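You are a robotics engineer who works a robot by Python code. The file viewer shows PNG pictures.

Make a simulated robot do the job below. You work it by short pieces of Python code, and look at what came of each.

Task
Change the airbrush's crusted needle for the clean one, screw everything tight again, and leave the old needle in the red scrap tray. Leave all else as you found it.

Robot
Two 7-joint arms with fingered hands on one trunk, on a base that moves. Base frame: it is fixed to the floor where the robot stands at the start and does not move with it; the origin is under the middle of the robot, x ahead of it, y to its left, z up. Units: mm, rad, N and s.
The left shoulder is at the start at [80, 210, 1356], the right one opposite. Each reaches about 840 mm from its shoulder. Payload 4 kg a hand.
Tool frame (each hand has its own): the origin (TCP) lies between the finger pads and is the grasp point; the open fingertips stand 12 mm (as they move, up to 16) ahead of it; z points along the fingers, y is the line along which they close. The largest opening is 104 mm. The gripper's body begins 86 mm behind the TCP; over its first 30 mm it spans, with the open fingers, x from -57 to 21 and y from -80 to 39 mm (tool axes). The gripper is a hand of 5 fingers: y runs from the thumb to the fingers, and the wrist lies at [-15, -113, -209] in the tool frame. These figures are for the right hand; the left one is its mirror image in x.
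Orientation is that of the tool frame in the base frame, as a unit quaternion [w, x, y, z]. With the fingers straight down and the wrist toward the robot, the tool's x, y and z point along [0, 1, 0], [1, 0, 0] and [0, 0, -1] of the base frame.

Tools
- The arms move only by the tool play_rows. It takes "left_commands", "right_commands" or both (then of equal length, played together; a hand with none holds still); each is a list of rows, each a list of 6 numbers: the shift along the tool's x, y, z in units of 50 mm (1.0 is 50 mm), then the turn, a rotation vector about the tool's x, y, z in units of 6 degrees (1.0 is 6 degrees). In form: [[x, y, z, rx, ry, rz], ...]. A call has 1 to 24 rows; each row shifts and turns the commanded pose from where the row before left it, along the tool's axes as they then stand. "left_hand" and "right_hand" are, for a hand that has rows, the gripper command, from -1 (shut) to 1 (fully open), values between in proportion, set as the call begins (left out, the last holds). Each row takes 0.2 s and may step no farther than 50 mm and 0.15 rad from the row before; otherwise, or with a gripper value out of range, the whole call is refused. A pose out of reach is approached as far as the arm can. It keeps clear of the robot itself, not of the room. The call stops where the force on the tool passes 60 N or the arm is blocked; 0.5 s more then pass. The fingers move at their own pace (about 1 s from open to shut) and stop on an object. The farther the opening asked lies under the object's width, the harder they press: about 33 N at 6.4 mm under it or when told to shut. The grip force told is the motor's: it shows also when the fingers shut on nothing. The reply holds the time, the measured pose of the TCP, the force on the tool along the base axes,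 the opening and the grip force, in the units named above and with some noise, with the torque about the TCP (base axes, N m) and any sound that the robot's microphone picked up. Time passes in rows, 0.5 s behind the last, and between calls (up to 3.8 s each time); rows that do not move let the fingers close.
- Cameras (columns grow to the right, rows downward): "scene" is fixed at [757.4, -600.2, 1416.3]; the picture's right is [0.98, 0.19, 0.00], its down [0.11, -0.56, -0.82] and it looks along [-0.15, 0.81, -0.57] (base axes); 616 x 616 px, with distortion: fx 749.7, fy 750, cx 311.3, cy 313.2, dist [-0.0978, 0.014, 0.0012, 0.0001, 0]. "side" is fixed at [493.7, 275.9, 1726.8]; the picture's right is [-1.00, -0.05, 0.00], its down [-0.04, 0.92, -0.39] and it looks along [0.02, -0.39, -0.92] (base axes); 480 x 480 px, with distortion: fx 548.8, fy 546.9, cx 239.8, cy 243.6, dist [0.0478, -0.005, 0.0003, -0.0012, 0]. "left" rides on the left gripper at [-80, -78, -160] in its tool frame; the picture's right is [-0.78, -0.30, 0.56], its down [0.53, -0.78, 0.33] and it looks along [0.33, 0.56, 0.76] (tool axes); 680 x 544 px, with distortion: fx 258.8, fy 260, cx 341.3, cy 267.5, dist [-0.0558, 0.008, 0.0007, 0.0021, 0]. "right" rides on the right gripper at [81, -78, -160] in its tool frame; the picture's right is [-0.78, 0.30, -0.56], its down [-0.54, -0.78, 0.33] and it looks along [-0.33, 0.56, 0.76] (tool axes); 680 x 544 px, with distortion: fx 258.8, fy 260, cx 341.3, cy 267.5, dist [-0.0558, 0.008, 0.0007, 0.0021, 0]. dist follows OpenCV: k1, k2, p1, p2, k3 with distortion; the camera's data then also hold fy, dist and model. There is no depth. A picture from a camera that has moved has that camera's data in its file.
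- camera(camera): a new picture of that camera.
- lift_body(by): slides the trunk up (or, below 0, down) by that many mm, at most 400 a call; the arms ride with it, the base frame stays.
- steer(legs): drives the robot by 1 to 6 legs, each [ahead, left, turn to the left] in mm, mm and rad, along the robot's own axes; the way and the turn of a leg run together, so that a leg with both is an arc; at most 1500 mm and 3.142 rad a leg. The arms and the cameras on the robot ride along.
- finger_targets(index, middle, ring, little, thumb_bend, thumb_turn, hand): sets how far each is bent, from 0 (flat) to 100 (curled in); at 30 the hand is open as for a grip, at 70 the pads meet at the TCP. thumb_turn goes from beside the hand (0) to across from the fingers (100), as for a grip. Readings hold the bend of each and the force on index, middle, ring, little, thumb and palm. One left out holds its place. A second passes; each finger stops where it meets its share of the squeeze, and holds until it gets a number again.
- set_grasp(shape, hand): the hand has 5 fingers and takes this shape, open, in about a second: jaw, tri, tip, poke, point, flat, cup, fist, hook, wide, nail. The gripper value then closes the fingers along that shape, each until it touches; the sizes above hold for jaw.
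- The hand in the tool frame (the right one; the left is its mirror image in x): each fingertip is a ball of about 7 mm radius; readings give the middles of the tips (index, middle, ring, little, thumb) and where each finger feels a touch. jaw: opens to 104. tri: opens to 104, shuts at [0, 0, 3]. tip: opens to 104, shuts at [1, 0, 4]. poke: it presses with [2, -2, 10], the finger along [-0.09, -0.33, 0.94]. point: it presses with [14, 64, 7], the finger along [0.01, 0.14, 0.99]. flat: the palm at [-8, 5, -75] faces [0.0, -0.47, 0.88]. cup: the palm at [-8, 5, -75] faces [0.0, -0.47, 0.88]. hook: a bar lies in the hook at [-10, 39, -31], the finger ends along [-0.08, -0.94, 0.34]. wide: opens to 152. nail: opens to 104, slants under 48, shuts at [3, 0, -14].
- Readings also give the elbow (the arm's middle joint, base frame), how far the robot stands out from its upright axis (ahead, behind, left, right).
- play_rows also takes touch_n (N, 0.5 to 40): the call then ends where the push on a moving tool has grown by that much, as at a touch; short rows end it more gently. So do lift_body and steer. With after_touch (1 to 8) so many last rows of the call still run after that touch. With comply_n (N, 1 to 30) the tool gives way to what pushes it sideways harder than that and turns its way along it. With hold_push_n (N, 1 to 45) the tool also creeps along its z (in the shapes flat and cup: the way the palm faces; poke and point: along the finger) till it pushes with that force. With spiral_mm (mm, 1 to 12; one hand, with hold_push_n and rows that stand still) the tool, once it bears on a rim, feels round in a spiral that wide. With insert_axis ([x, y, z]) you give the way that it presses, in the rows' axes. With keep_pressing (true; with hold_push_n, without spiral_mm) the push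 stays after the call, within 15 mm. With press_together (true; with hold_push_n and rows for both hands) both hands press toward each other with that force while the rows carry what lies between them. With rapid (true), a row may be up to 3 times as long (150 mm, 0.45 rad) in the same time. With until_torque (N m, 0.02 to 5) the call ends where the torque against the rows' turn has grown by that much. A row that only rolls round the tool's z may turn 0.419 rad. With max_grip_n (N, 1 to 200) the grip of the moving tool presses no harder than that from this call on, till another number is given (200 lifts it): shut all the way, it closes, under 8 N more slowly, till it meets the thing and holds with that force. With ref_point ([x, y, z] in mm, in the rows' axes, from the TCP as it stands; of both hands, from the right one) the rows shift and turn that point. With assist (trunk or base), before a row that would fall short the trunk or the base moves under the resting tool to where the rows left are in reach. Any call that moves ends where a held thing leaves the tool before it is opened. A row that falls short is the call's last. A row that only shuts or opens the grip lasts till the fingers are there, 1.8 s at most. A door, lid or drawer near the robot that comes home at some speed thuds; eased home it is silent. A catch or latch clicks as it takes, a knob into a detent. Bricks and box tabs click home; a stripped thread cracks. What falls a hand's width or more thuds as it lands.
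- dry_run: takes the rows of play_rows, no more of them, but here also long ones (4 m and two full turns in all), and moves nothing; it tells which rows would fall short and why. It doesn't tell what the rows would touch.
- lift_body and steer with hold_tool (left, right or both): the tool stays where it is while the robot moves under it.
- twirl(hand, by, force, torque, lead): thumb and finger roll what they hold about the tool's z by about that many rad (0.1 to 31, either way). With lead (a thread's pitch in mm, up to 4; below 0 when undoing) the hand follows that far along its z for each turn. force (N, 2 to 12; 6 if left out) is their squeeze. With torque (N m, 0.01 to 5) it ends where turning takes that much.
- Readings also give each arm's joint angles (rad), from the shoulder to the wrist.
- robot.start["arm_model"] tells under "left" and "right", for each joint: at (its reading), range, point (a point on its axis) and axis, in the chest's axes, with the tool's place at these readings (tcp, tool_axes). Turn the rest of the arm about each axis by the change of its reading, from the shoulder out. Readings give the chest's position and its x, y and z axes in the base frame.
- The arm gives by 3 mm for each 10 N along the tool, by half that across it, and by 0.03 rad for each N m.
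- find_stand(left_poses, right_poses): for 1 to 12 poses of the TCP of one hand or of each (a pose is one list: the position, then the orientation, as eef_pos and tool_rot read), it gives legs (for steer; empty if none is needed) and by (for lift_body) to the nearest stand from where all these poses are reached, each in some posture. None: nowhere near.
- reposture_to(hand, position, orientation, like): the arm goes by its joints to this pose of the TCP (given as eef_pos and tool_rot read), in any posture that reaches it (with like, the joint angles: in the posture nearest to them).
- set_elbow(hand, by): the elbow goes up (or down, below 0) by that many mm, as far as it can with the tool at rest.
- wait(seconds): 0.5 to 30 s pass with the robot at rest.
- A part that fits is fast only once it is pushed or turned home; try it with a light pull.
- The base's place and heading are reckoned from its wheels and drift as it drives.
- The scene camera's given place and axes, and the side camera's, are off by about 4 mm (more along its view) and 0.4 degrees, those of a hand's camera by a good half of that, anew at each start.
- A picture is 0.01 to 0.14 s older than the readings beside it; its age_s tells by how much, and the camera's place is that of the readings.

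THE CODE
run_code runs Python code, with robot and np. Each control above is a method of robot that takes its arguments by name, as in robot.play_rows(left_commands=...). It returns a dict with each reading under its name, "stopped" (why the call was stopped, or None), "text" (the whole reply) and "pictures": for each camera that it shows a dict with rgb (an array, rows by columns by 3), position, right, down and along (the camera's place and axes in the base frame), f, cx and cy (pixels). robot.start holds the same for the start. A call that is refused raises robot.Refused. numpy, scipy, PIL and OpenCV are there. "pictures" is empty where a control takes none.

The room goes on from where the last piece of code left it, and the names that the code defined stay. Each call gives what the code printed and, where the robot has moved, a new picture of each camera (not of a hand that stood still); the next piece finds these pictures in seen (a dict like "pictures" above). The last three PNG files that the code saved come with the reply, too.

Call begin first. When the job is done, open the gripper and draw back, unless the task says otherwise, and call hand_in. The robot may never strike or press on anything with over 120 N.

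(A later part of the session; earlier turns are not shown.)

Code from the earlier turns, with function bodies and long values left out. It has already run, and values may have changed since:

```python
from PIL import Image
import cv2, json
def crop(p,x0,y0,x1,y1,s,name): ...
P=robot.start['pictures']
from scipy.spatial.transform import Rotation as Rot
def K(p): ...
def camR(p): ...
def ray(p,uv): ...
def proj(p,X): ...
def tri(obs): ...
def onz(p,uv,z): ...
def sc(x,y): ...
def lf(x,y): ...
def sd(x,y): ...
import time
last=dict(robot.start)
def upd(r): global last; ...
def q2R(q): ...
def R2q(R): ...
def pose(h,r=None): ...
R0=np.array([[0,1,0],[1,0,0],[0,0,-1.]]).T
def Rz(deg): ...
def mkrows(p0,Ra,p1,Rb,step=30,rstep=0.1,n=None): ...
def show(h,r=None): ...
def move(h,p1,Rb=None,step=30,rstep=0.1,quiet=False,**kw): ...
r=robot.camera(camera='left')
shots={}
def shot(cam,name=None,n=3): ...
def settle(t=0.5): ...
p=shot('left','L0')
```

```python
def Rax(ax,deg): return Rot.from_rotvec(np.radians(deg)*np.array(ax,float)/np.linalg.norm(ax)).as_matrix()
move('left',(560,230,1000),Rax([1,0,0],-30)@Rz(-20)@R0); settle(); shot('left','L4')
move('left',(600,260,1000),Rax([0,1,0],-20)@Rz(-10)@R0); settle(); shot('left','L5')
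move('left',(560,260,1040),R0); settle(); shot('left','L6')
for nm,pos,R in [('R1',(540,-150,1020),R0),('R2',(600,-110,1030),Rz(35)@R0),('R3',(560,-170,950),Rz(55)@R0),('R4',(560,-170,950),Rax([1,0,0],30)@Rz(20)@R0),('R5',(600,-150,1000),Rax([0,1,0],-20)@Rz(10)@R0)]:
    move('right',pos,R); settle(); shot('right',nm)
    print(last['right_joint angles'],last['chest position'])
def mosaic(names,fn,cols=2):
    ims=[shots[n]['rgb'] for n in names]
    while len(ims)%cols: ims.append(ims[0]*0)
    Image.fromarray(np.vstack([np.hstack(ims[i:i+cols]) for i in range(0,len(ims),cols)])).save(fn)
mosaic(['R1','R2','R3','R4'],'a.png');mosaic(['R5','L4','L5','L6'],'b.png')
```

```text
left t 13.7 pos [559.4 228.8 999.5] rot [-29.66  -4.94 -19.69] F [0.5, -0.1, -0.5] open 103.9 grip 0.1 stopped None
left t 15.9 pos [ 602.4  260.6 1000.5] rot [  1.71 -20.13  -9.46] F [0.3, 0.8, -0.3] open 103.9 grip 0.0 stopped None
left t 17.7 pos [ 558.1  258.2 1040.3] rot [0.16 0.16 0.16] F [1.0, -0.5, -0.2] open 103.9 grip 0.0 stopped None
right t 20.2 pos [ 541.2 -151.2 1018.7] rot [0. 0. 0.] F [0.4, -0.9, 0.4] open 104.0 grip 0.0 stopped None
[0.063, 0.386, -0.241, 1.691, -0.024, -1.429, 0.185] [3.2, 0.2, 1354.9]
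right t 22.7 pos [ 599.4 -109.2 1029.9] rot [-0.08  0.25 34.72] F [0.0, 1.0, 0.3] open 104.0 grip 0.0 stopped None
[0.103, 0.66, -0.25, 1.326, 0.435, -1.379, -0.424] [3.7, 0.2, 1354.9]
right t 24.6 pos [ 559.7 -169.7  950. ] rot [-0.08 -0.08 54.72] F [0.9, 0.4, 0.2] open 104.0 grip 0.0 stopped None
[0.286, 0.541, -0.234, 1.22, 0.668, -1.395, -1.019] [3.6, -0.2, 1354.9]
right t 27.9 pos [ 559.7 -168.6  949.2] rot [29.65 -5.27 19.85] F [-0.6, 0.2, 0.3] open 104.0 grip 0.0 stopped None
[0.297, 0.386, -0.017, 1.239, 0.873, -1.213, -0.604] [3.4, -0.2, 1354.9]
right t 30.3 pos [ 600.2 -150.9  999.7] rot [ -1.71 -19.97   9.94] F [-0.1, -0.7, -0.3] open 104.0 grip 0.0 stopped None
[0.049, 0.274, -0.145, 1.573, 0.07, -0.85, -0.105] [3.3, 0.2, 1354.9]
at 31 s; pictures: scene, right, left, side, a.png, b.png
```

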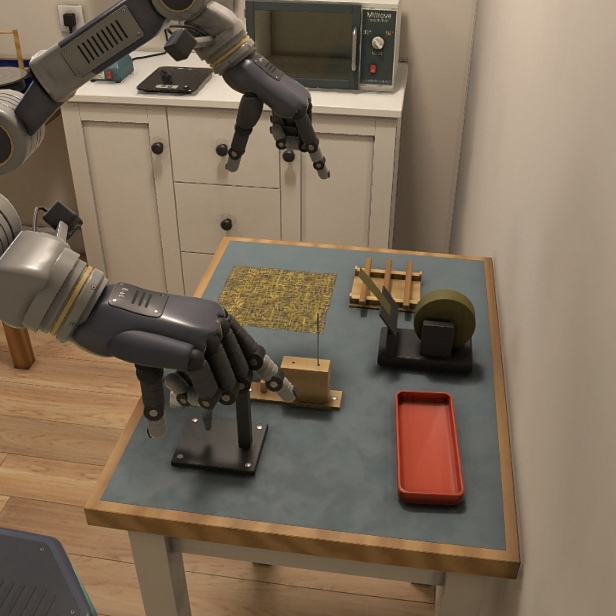

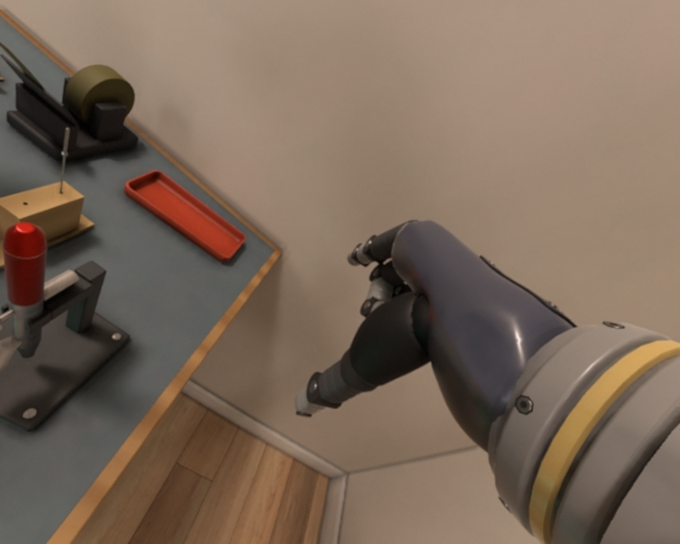

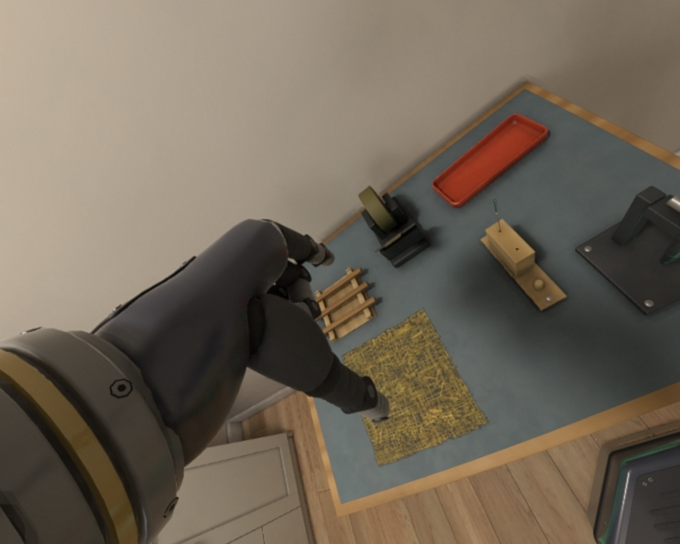

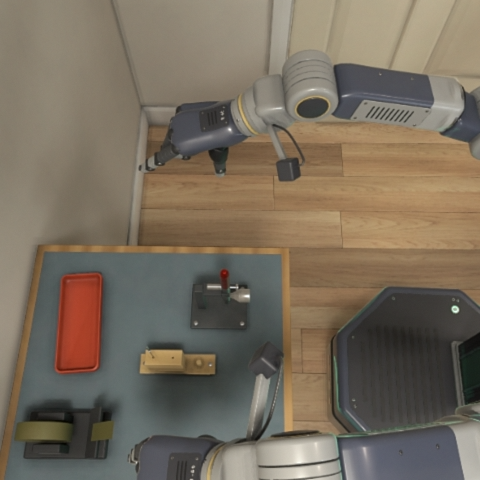

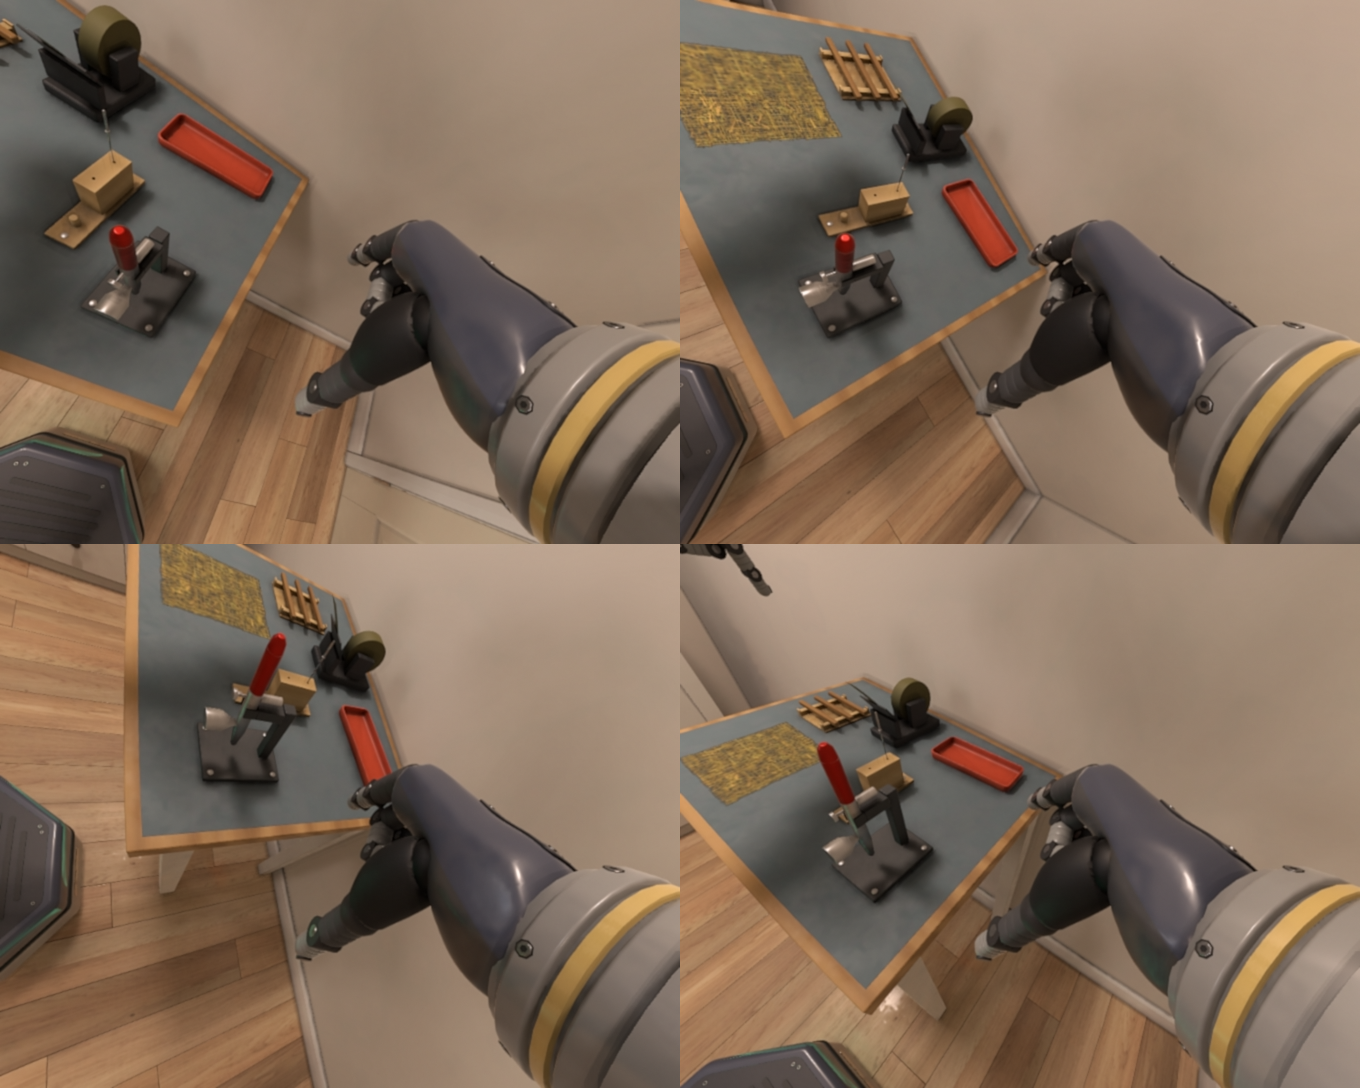

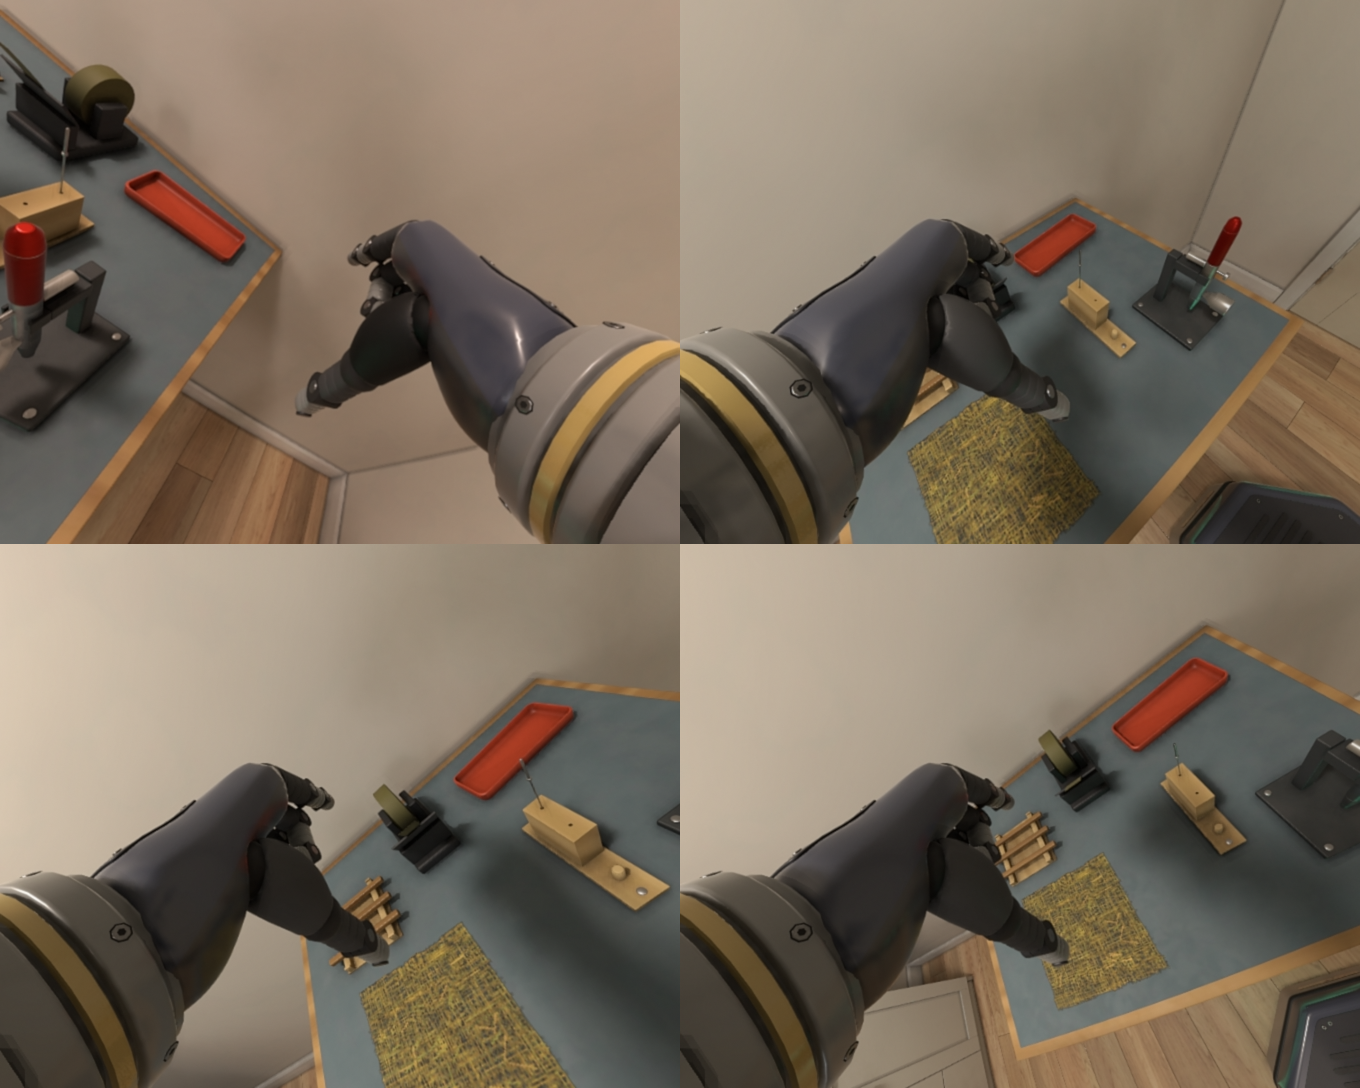

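```python
def zoom(p,X,w=30,s=8,h=None,marks=None,gain=1.0):
    uv=proj(p,X) if len(X)==3 else np.array(X,float); h=h or w
    x0,y0=int(round(uv[0]))-w,int(round(uv[1]))-h
    M=np.array([[s,0,-(x0-.5)*s-.5],[0,s,-(y0-.5)*s-.5]],float)
    im=cv2.warpAffine(p.get('rgbf',p['rgb']).astype(np.float32),M,(2*w*s,2*h*s),flags=cv2.INTER_CUBIC)
    im=np.ascontiguousarray(np.clip(im*gain,0,255).astype(np.uint8))
    if marks is not None:
        for m in marks:
            u=proj(p,m) if len(m)==3 else m
            cv2.drawMarker(im,(int(round((u[0]-x0+.5)*s-.5)),int(round((u[1]-y0+.5)*s-.5))),(0,255,0),cv2.MARKER_CROSS,9,1)
    cv2.putText(im,f'{x0},{y0} x{s}',(3,14),cv2.FONT_HERSHEY_SIMPLEX,.45,(255,255,255),1)
    return im
def sheet(ims,fn,cols=3):
    H=max(i.shape[0] for i in ims);W=max(i.shape[1] for i in ims)
    ims=[np.pad(i,((0,H-i.shape[0]+2),(0,W-i.shape[1]+2),(0,0))) for i in ims]
    while len(ims)%cols: ims.append(ims[0]*0)
    Image.fromarray(np.vstack([np.hstack(ims[i:i+cols]) for i in range(0,len(ims),cols)])).save(fn)
sheet([zoom(shots[n],[638,103,888],32,7,45,gain=1.3) for n in ['R5','L5','S0']],'a.png')
pts={'s1':[579.7,30.7,799],'s2':[498,29,799],'s3':[579.7,-32,799],'s4':[498,-33,799],'s5':[548,102,794],'h1':[607,102,847],'h2':[639,103,847],'s6':[660,103,794]}
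def blob(p,uv,sign,rad,search=6):
    g=p['rgbf'].mean(2).astype(np.float32) if sign<0 else p['rgbf'][...,2].astype(np.float32)
    d=sign*(cv2.GaussianBlur(g,(0,0),rad*.6)-cv2.GaussianBlur(g,(0,0),rad*1.5))
    x,y=int(round(uv[0])),int(round(uv[1]))
    if not(search+2<x<g.shape[1]-search-2 and search+2<y<g.shape[0]-search-2): return None,0
    w=d[y-search:y+search+1,x-search:x+search+1]; j,i=np.unravel_index(w.argmax(),w.shape);x+=i-search;y+=j-search
    dx=.5*(d[y,x-1]-d[y,x+1])/(d[y,x-1]-2*d[y,x]+d[y,x+1]);dy=.5*(d[y-1,x]-d[y+1,x])/(d[y-1,x]-2*d[y,x]+d[y+1,x])
    return np.array([x+dx,y+dy]),float(d[y,x])
names=['L0','L1','L2','L3','L4','L5','L6','R0','R1','R2','R3','R4','R5','S0','D0']
obs={};ims=[]
for n in names:
    p=shots[n]
    for k,X in pts.items():
        sc_=p['f']/np.linalg.norm(np.array(X)-p['position'])
        uv,v=blob(p,proj(p,X),-1 if k[0]=='h' else 1,max(1.2,(1.5 if k[0]=='h' else 3.5)*sc_))
        if uv is not None:
            obs[n,k]=uv; im=zoom(p,uv,10,5,marks=[uv]); im[:16]=0; cv2.putText(im,f'{n} {k} {v:.0f}',(2,12),cv2.FONT_HERSHEY_SIMPLEX,.4,(255,255,255),1)
        else: im=np.zeros((100,100,3),np.uint8)
        ims.append(im)
sheet(ims,'b.png',16)
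```

```text
at 31 s; pictures: a.png, b.png
```

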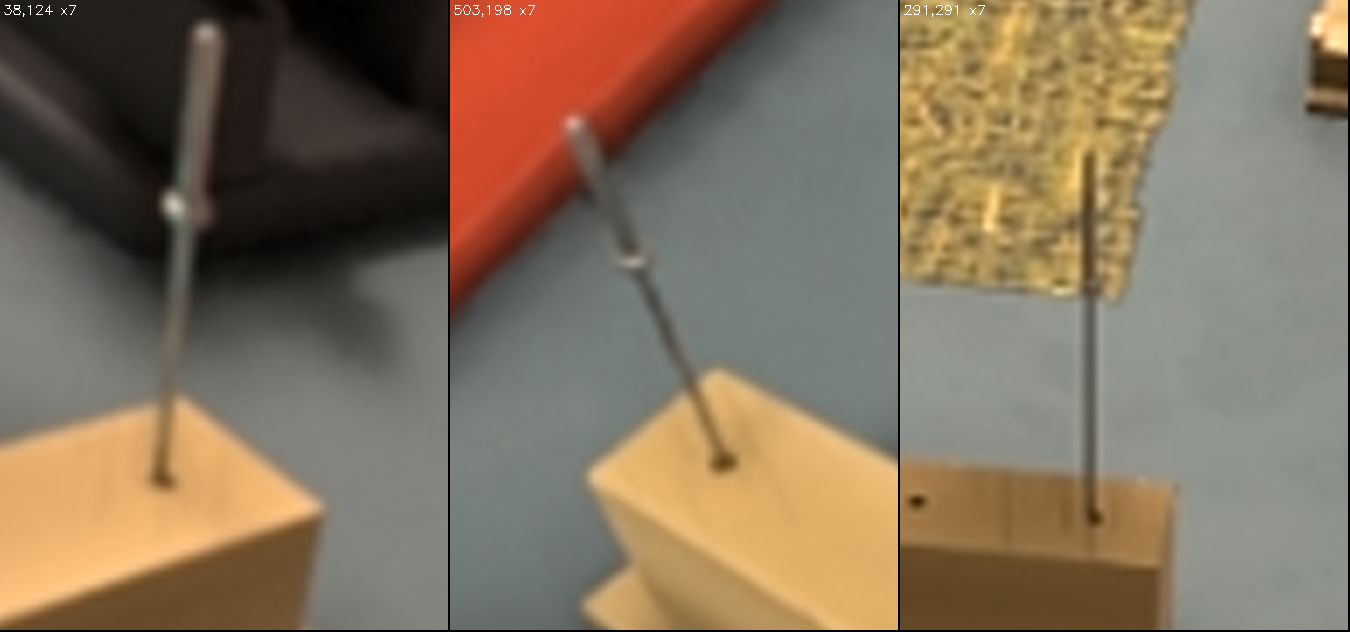

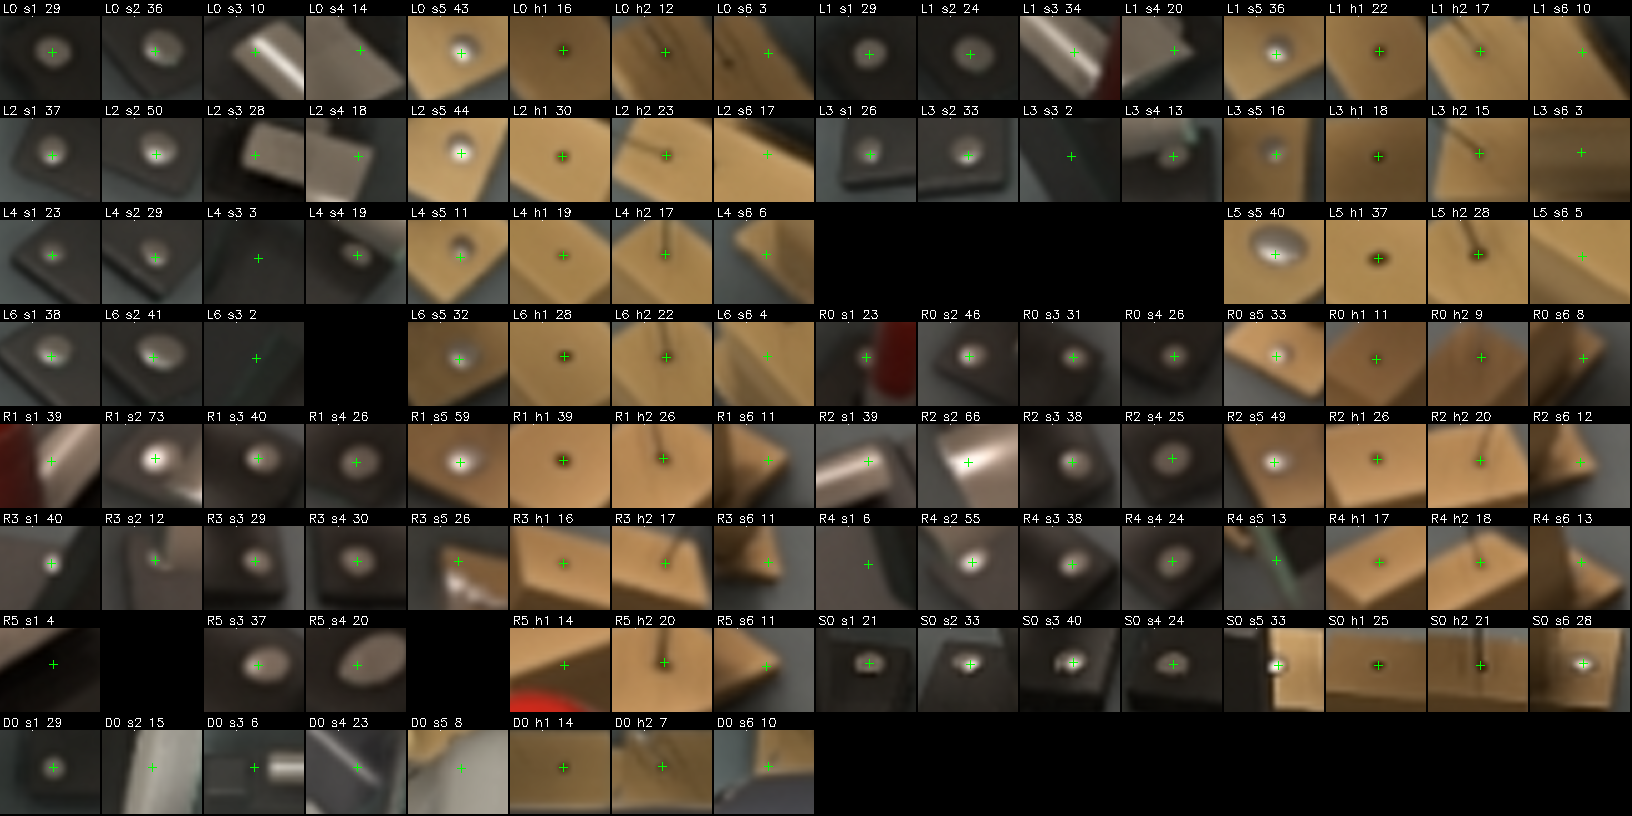

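```python
from scipy.optimize import least_squares
good={'L0':'s1 s2 s5 h1 h2','L1':'s1 s2 s5 h1 h2','L2':'s1 s2 s5 h1 h2','L3':'s1 s2 h1 h2','L4':'s1 s2 s4 h1 h2','L5':'h1 h2','L6':'s1 h1 h2','R0':'s2 s3 s4 h1 h2','R1':'s2 s3 s4 s5 h1 h2','R2':'s3 s4 s5 h1 h2','R3':'s3 s4 h1 h2','R4':'s2 s3 s4 h1 h2','R5':'h2','S0':'s1 s2 s3 s4 h1 h2 s6','D0':'s1 h1 h2'}
O=[(n,k,obs[n,k]) for n in good for k in good[n].split()]
uv,v=blob(shots['R5'],(25,203),-1,1.5,3);O.append(('R5','h1',uv))
# SIFT tracks in addition
sift=cv2.SIFT_create(contrastThreshold=0.02)
F={}
for n in names:
    g=cv2.cvtColor(cv2.resize(shots[n]['rgb'],None,fx=2,fy=2,interpolation=cv2.INTER_CUBIC),cv2.COLOR_RGB2GRAY)
    kp,de=sift.detectAndCompute(g,None); F[n]=(np.array([k.pt for k in kp])/2-.25-.125,de,np.array([k.size for k in kp]))
bf=cv2.BFMatcher();M=[]
for i,a in enumerate(names):
    for b in names[i+1:]:
        ms=[m for m,m2 in bf.knnMatch(F[a][1],F[b][1],k=2) if m.distance<.72*m2.distance and F[a][2][m.queryIdx]<14]
        c=0
        for m in ms:
            ua,ub=F[a][0][m.queryIdx],F[b][0][m.trainIdx]
            if a[0]==b[0] and np.linalg.norm(ua-ub)<3: continue
            X,e=tri([(shots[a],ua),(shots[b],ub)])
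            if max(e)<6 and 760<X[2]<1000 and 380<X[0]<900 and -150<X[1]<520: M.append((a,ua,b,ub));c+=1
        if c>3: print(a,b,c,end='; ')
print(len(M))
```

```text
L0 L1 375; L0 L2 179; L0 L3 117; L0 L4 110; L0 L5 157; L0 L6 504; L0 R0 13; L0 R1 7; L0 R2 94; L0 R3 11; L0 R4 4; L0 R5 6; L0 S0 28; L0 D0 100; L1 L2 117; L1 L3 83; L1 L4 73; L1 L5 71; L1 L6 291; L1 R0 11; L1 R1 4; L1 R2 84; L1 R3 5; L1 R4 5; L1 R5 4; L1 S0 6; L1 D0 54; L2 L3 420; L2 L4 358; L2 L5 445; L2 L6 296; L2 R0 29; L2 R1 5; L2 R2 205; L2 R3 15; L2 R4 13; L2 D0 62; L3 L4 859; L3 L5 358; L3 L6 268; L3 R0 22; L3 R2 65; L3 D0 90; L4 L5 442; L4 L6 252; L4 R0 4; L4 R2 46; L4 R5 5; L4 D0 21; L5 L6 310; L5 R0 6; L5 R1 6; L5 R2 57; L5 R3 7; L5 S0 19; L5 D0 76; L6 R0 13; L6 R1 7; L6 R2 75; L6 R3 8; L6 R4 6; L6 S0 24; L6 D0 125; R0 R1 18; R0 R2 34; R0 R3 8; R0 R4 5; R0 R5 17; R0 D0 11; R1 R2 44; R1 R3 7; R1 R4 9; R1 R5 38; R2 R3 89; R2 R4 78; R2 R5 20; R2 D0 5; R3 R4 234; R3 R5 12; R4 R5 15; 8195
at 31 s; pictures: none, as the robot has not moved
```

```python
import random
from collections import defaultdict
G=defaultdict(list)
for a,ua,b,ub in M: G[a,b].append((ua,ub))
def und(p,uvs):
    xy=cv2.undistortPointsIter(np.array(uvs,float).reshape(-1,1,2),K(p),np.array(p['dist'],float),None,None,(3,100,1e-9))[:,0]
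    d=np.c_[xy,np.ones(len(xy))]; return d/np.linalg.norm(d,axis=1)[:,None]
random.seed(0);GG={}
for (a,b),l in G.items():
    if len(l)>=8:
        l=random.sample(l,min(60,len(l))); GG[a,b]=(und(shots[a],[x[0] for x in l]),und(shots[b],[x[1] for x in l]))
ci={'left':0,'right':1,'scene':2,'side':3}
pk=list(pts);Od=[(n,k,und(shots[n],[uv])[0]) for n,k,uv in O]
def corr(p,c):
    R=camR(p); return np.array(p['position'])+R.T@c[:3], Rot.from_rotvec(c[3:]/1000).as_matrix()@R
def resid(x,sig=0.3,parts=False):
    C=x[:24].reshape(4,6);N=x[24:24+6*len(names)].reshape(-1,6);X=x[24+6*len(names):].reshape(-1,3)
    cam={n:corr(shots[n],C[ci[shots[n]['cam']]]+N[i]) for i,n in enumerate(names)}
    r1=[]
    for (a,b),(da,db) in GG.items():
        A=da@cam[a][1];B=db@cam[b][1];t=cam[b][0]-cam[a][0]
        e=np.einsum('ij,ij->i',np.cross(A,B),t[None].repeat(len(A),0))
        w=np.sqrt((np.linalg.norm(np.cross(B,t),axis=1)/shots[a]['f'])**2+(np.linalg.norm(np.cross(A,t),axis=1)/shots[b]['f'])**2)
        r1.append(e/w/0.4)
    r2=[]
    for n,k,d in Od:
        v=cam[n][1]@(X[pk.index(k)]-cam[n][0]);v/=np.linalg.norm(v); r2.append((v-d)*shots[n]['f']/(0.2 if k=='h1' else 0.4))
    r3=[(C/np.array([[3]*3+[5]*3]*2+[[5]*3+[8]*3]*2)).ravel(),(N/np.array([sig]*3+[sig*2]*3)).ravel()]
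    if parts: return np.concatenate(r1),np.concatenate(r2)
    r1=np.concatenate(r1); r1=np.sign(r1)*np.sqrt(np.log1p(r1**2))
    return np.concatenate([r1]+r2+r3)
x0=np.r_[np.zeros(24+6*len(names)),np.array([pts[k] for k in pk],float).ravel()]
t=time.time();sol=least_squares(resid,x0,max_nfev=25);print(time.time()-t)
x=sol.x;C=x[:24].reshape(4,6);print(C.round(2));print(x[24:24+6*len(names)].reshape(-1,6).round(2))
PT={k:v for k,v in zip(pk,x[24+6*len(names):].reshape(-1,3).round(2))};print(PT)
a,b=resid(x,parts=True);print(np.median(abs(a))*.4,np.median(abs(b))*.4)
```

```text
26.96274185180664
[[  0.48  -0.69   2.15   0.81   1.6    4.99]
 [  2.83   0.32   0.14  -3.53   1.77  -7.12]
 [  1.89  -2.6   -2.14 -10.23  -4.03   2.85]
 [  2.04  -1.68  -0.79   3.09   0.97   0.95]]
[[-0.17  0.57  0.27  0.55  0.19 -0.61]
 [-0.08 -0.11 -0.44 -0.08 -0.05 -0.39]
 [ 0.56 -0.16  0.07  0.03 -0.53  1.46]
 [-0.29 -0.24  0.86 -0.93  0.44 -0.42]
 [-0.17  0.03 -0.46  0.35  0.32 -0.45]
 [-0.15  0.42 -0.41  0.73 -0.02 -0.24]
 [ 0.3  -0.52  0.13 -0.63 -0.32  0.72]
 [-0.32  0.14 -0.29 -0.01  0.97  0.51]
 [-0.62  0.46 -0.61 -0.16  1.44  1.32]
 [ 0.78 -0.42  0.56  0.83 -2.58 -2.74]
 [-0.21  0.19 -0.33 -0.52  0.69  1.07]
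 [ 0.1  -0.46  0.13 -0.52  0.26 -0.24]
 [ 0.3   0.09  0.53  0.34 -0.76 -0.02]
 [ 0.01 -0.01 -0.01 -0.06 -0.02  0.02]
 [ 0.01 -0.01 -0.    0.02  0.01  0.01]]
{'s1': array([580.25,  35.66, 809.64]), 's2': array([501.19,  33.25, 809.08]), 's3': array([582.63, -25.57, 808.43]), 's4': array([503.6 , -29.47, 810.34]), 's5': array([550.58, 104.69, 805.68]), 'h1': array([607.07, 105.31, 857.49]), 'h2': array([638.06, 106.41, 858.1 ]), 's6': array([653.1 , 146.79, 773.18])}
0.06879973466720968 0.07839758182243955
at 31 s; pictures: none, as the robot has not moved
```

```python
N_=x[24:24+6*len(names)].reshape(-1,6)
def fix(p,extra=0,cam=None):
    cam=cam or p['cam']; q=dict(p); o,R=corr(p,C[ci[cam]]+extra); q['position']=o;q['right'],q['down'],q['along']=R; return q
S={n:fix(shots[n],N_[i]) for i,n in enumerate(names)}
def tips(h,r=None):
    p,R=pose(h,r); return p+np.array((r or last)[h+'_fingertips'])@R.T
# handle silhouette fit
def redmask(p):
    f=p['rgbf']; return np.clip((f[...,0]-1.6*f[...,1]-5)/ (f[...,0]+20)*3,0,1)
ims=[]
for n in ['S0','L3','L4','R3','R4','R1']:
    ims.append(zoom(S[n],[528,2,950],35,5,55,marks=[[528,2,z] for z in (900,920,940,960,980)],gain=1.3))
sheet(ims,'a.png',3)
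s=fix(shot('scene','S1'));d=fix(shot('side','D1'))
ims=[zoom(s,t,20,8,marks=[t],gain=1.3) for h in('left','right') for t in tips(h)[[0,4]]]+[zoom(d,t,20,8,marks=[t],gain=1.3) for t in tips('right')[[0,4]]]
for h in ('left','right'):
    c=fix(shot(h)); ims+=[zoom(c,t,20,8,marks=[t],gain=1.3) for t in tips(h)[[0,4]]]
sheet(ims,'b.png',4)
```

```text
at 31 s; pictures: a.png, b.png
```

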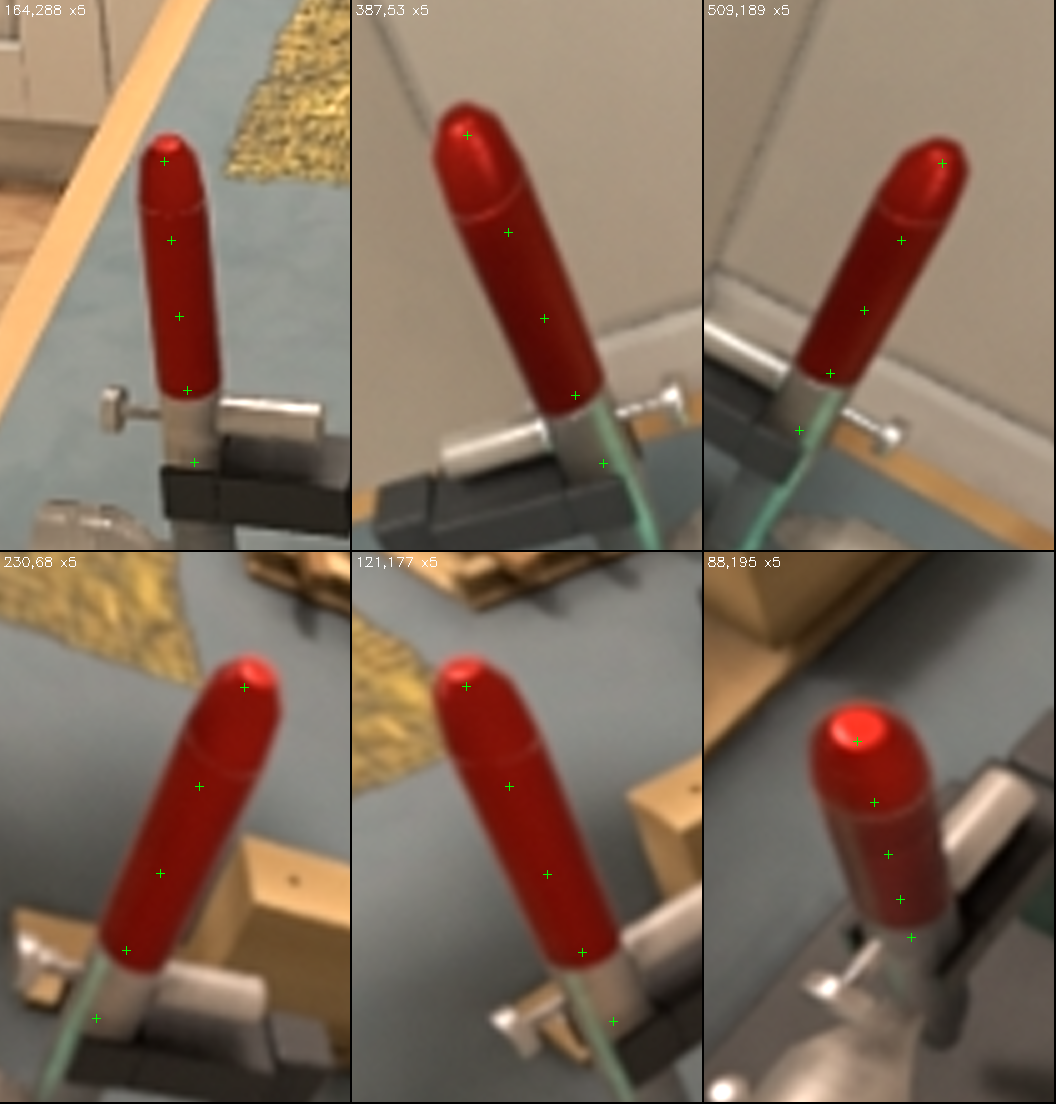

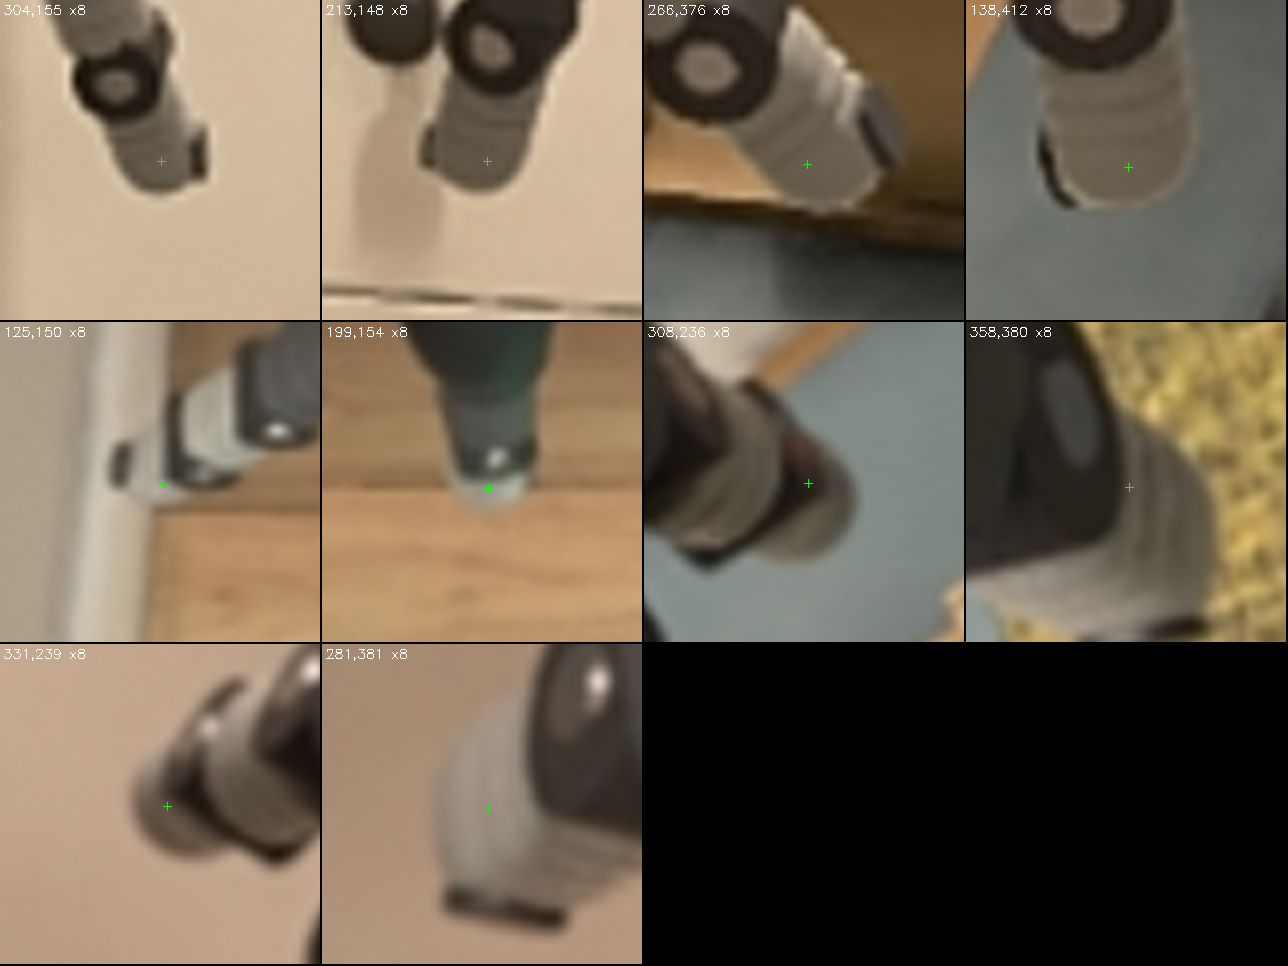

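```python
from scipy.ndimage import map_coordinates
def edges_along(p,val,A,B,half,n=12,thr=None):
    # for an axis A-B: returns image centre points of the bright band in val
    out=[]
    a,b=proj(p,A),proj(p,B);t=(b-a)/np.linalg.norm(b-a);nn=np.array([-t[1],t[0]])
    for s in np.linspace(0,1,n):
        X=np.array(A)*(1-s)+np.array(B)*s;c=proj(p,X)
        k=np.linalg.norm(proj(p,X+np.cross(np.array(B)-A,X-p['position'])/np.linalg.norm(np.cross(np.array(B)-A,X-p['position'])))-c)
        u=np.linspace(-half*k,half*k,201);q=c+u[:,None]*nn
        v=map_coordinates(val,[q[:,1],q[:,0]],order=1)
        th=(np.median(v[80:120])+max(v[0],v[-1]))/2 if thr is None else thr
        i=100
        while i>0 and v[i]>th:i-=1
        j=100
        while j<200 and v[j]>th:j+=1
        out.append((c+nn*(u[i]+u[j])/2,(u[j]-u[i])/k,X[2]))
    return out
def fitaxis(cl,z0=950,fixtilt=False,x0=(528,2)):
    rs=[ray(p,uv) for p,uv in cl]
    def f(x):
        a=np.array([x[0],x[1],z0]);d=np.array([0,0,1.]) if fixtilt else np.array([x[2],x[3],1])
        return [np.dot(np.cross(d,r)/np.linalg.norm(np.cross(d,r)),o-a) for o,r in rs]
    s=least_squares(f,list(x0)+([] if fixtilt else [0,0]),loss='soft_l1',f_scale=.3);return s.x,s.fun
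cl=[]
for n in ['S0','L1','L2','L3','L4','R1','R2','R3','R4']:
    f=S[n]['rgbf'];e=edges_along(S[n],f[...,0]-f[...,1],[528.5,2,928],[528.5,2,962],10,8)
    print(n,np.mean([w for _,w,_ in e]).round(2));cl+=[(S[n],c) for c,_,_ in e]
xx,res=fitaxis(cl);print(xx,res.reshape(-1,8).mean(1).round(2))
AX=xx[:2].copy()
move('left',(560,200,960),Rz(-55)@R0)
move('right',(560,-100,1040),R0)
move('right',(AX[0],AX[1],1030),R0,right_hand=-0.35)
print(last['text'])
```

```text
S0 13.16
L1 12.64
L2 11.55
L3 12.81
L4 12.77
R1 9.3
R2 11.61
R3 11.98
R4 12.84
[ 5.28875275e+02  1.61786481e+00  2.45130844e-03 -9.58567366e-03] [ 0.03  0.41 -0.07 -0.32  0.12 -0.21 -0.28  0.1   0.42]
left t 33.2 pos [559.7 203.1 959.1] rot [ -0.08   0.25 -55.2 ] F [0.7, -0.9, 0.1] open 103.9 grip 0.0 stopped None
right t 35.1 pos [ 561.4 -103.  1041. ] rot [0.   0.16 0.  ] F [0.5, -0.1, 0.5] open 104.0 grip 0.1 stopped None
right t 36.4 pos [ 530.2    4.7 1030.5] rot [-0.08  0.08  0.  ] F [0.7, -0.1, -0.7] open 38.7 grip 8.9 stopped None
time: 36.4
left_eef_pos: [560.5, 203.6, 960.0]
left_tool_rot: [0.0, 0.954, 0.3, -0.003]
left_contact_force: [-0.1, -0.4, 0.2]
left_torque: [0.0, 0.03, -0.01]
left_opening: 103.9
left_grasp_force: 0.1
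left_shape: tip
left_bend: [30.0, 93.0, 95.0, 96.0, 30.0, 97.0]
left_finger forces: [0.0, 0.1, 0.1, 0.0, 0.1, 0.1]
left_fingertips: [[-1.1, 58.1, 1.7], [8.6, -4.3, -47.3], [25.7, -7.6, -55.0], [35.6, -9.5, -61.8], [-0.3, -59.2, 2.2]]
left_joint angles: [0.215, 0.567, 0.003, 1.199, 0.59, -1.503, -1.14]
left_elbow: [221.7, 240.3, 1092.0]
right_eef_pos: [530.2, 4.7, 1030.5]
right_tool_rot: [0.0, 0.707, 0.707, -0.001]
right_contact_force: [0.7, -0.1, -0.7]
right_torque: [0.02, 0.0, 0.03]
right_opening: 38.7
right_grasp_force: 8.9
right_shape: tip
right_bend: [57.0, 93.0, 95.0, 96.0, 54.0, 100.0]
right_finger forces: [0.0, 0.0, 0.1, 0.0, 0.0, 0.0]
right_fingertips: [[1.3, 22.6, 3.8], [-8.7, -2.8, -48.3], [-24.7, -7.3, -55.1], [-36.6, -7.9, -62.6], [-0.6, -28.6, 2.8]]
right_joint angles: [-0.354, 0.529, -0.255, 1.532, -0.229, -1.506, 0.564]
right_elbow: [208.6, -169.2, 1088.0]
right joints allow a turn about the tool's z of: [2.094, -2.618]
trunk travel left (down, up): [-731.0, 109.0]
robot x, y, heading: [0.2, -0.9, 0.002]
stands out: [624.0, 270.0, 360.0, 292.0]
chest position: [2.4, 1.7, 1355.4]
chest axes: [[1.0, 0.0, -0.0026], [0.0, 1.0, -0.001], [0.0026, 0.001, 1.0]]
at 36 s; pictures: scene, right, left, side
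```

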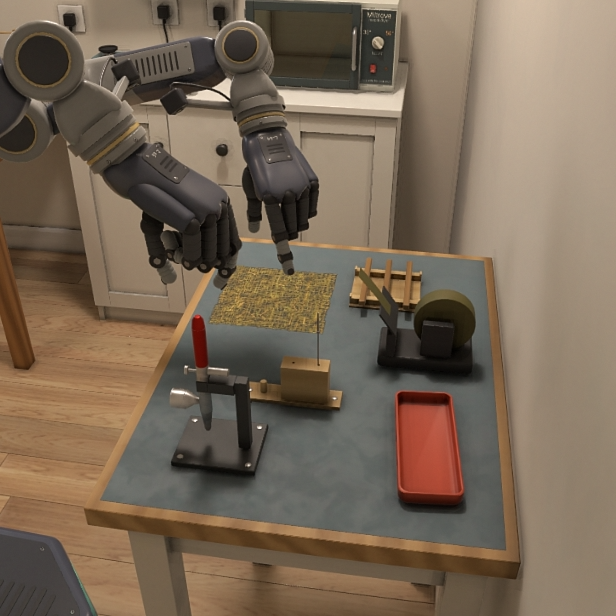

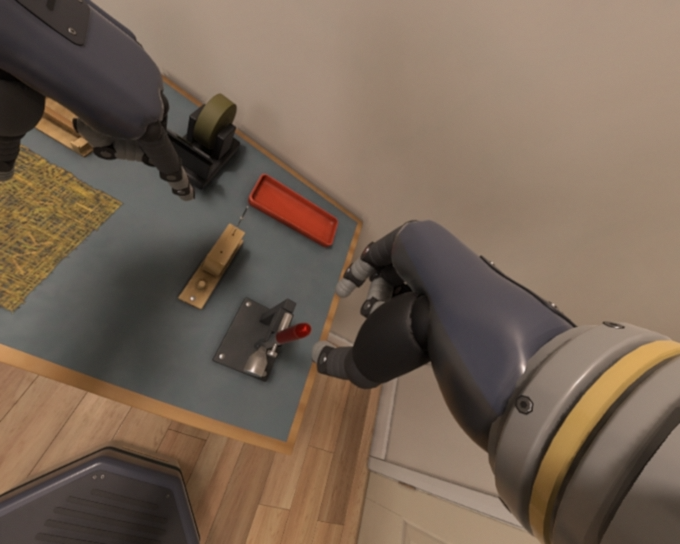

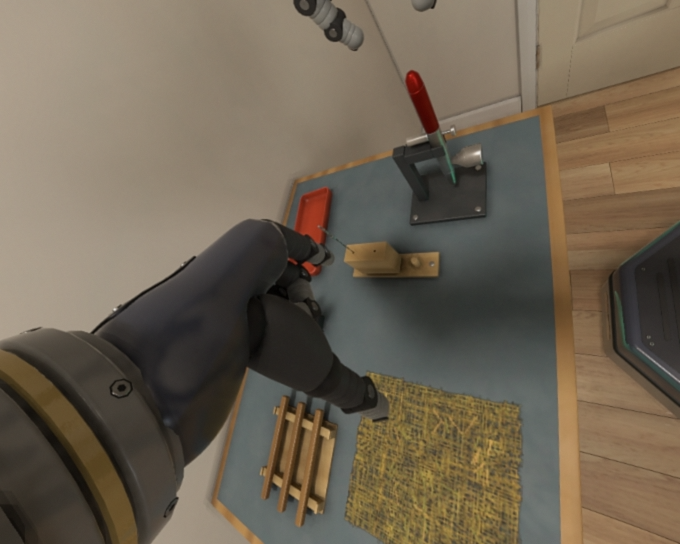

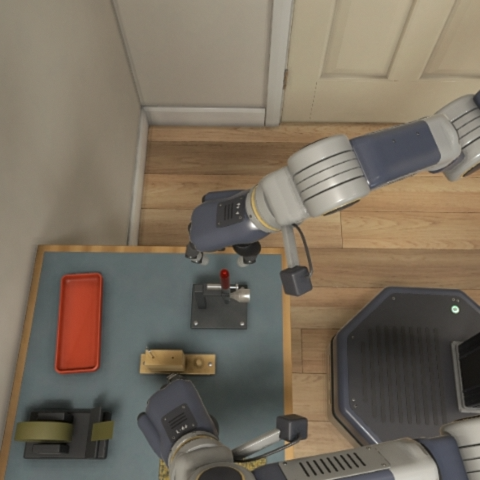

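```python
def still(h,n=2,**kw): return upd(robot.play_rows(**{h+'_commands':[[0]*6]*n},**kw))
def fine(h,p1,Rb=None,tol=0.35,it=4,step=20,**kw):
    p1=np.array(p1,float); Rb=pose(h)[1] if Rb is None else Rb
    for i in range(it):
        r=move(h,p1,Rb,step=step,quiet=True,**kw)
        if r['stopped']: return r
        settle(0.6); p,R=pose(h)
        if np.linalg.norm(p-p1)<tol: break
    print('fine it',i+1,end=' ');show(h); return last
move('left',(540,190,960),Rax([1,0,0],-30)@Rz(-20)@R0,left_hand=-0.6)
fine('right',(AX[0],AX[1],1005),R0)
for g in (-0.6,-0.75,-1):
    still('right',6,right_hand=g,max_grip_n=8);print(g,last['right_opening'],last['right_grasp_force'],last['right_fingertips'][0],last['right_fingertips'][4])
s=fix(shot('scene'));l=fix(shot('left'));rr=fix(shot('right'))
mk=[[AX[0],AX[1],z] for z in (960,985,1002)]
sheet([zoom(c,[AX[0],AX[1],995],35,7,45,marks=mk+list(tips('right')[[0,4]]),gain=1.3) for c in (s,l,rr)],'a.png')
```

```text
left t 38.4 pos [540.3 186.4 960.2] rot [-29.81  -5.27 -19.68] F [0.9, 0.5, -0.5] open 18.1 grip 0.0 stopped None
fine it 4 right t 44.2 pos [ 529.7    2.  1006.4] rot [ 0.32  0.16 -0.16] F [0.0, -0.3, 0.0] open 33.8 grip 0.1 stopped None
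-0.6 20.6 0.0 [0.0, 16.9, 4.4] [0.0, -17.7, 3.1]
-0.75 13.3 0.0 [1.4, 13.3, 4.3] [0.5, -16.1, 3.1]
-1 0.0 7.6 [1.3, 2.5, 4.3] [-0.6, -7.0, 4.1]
at 51 s; pictures: scene, right, left, side, a.png
```

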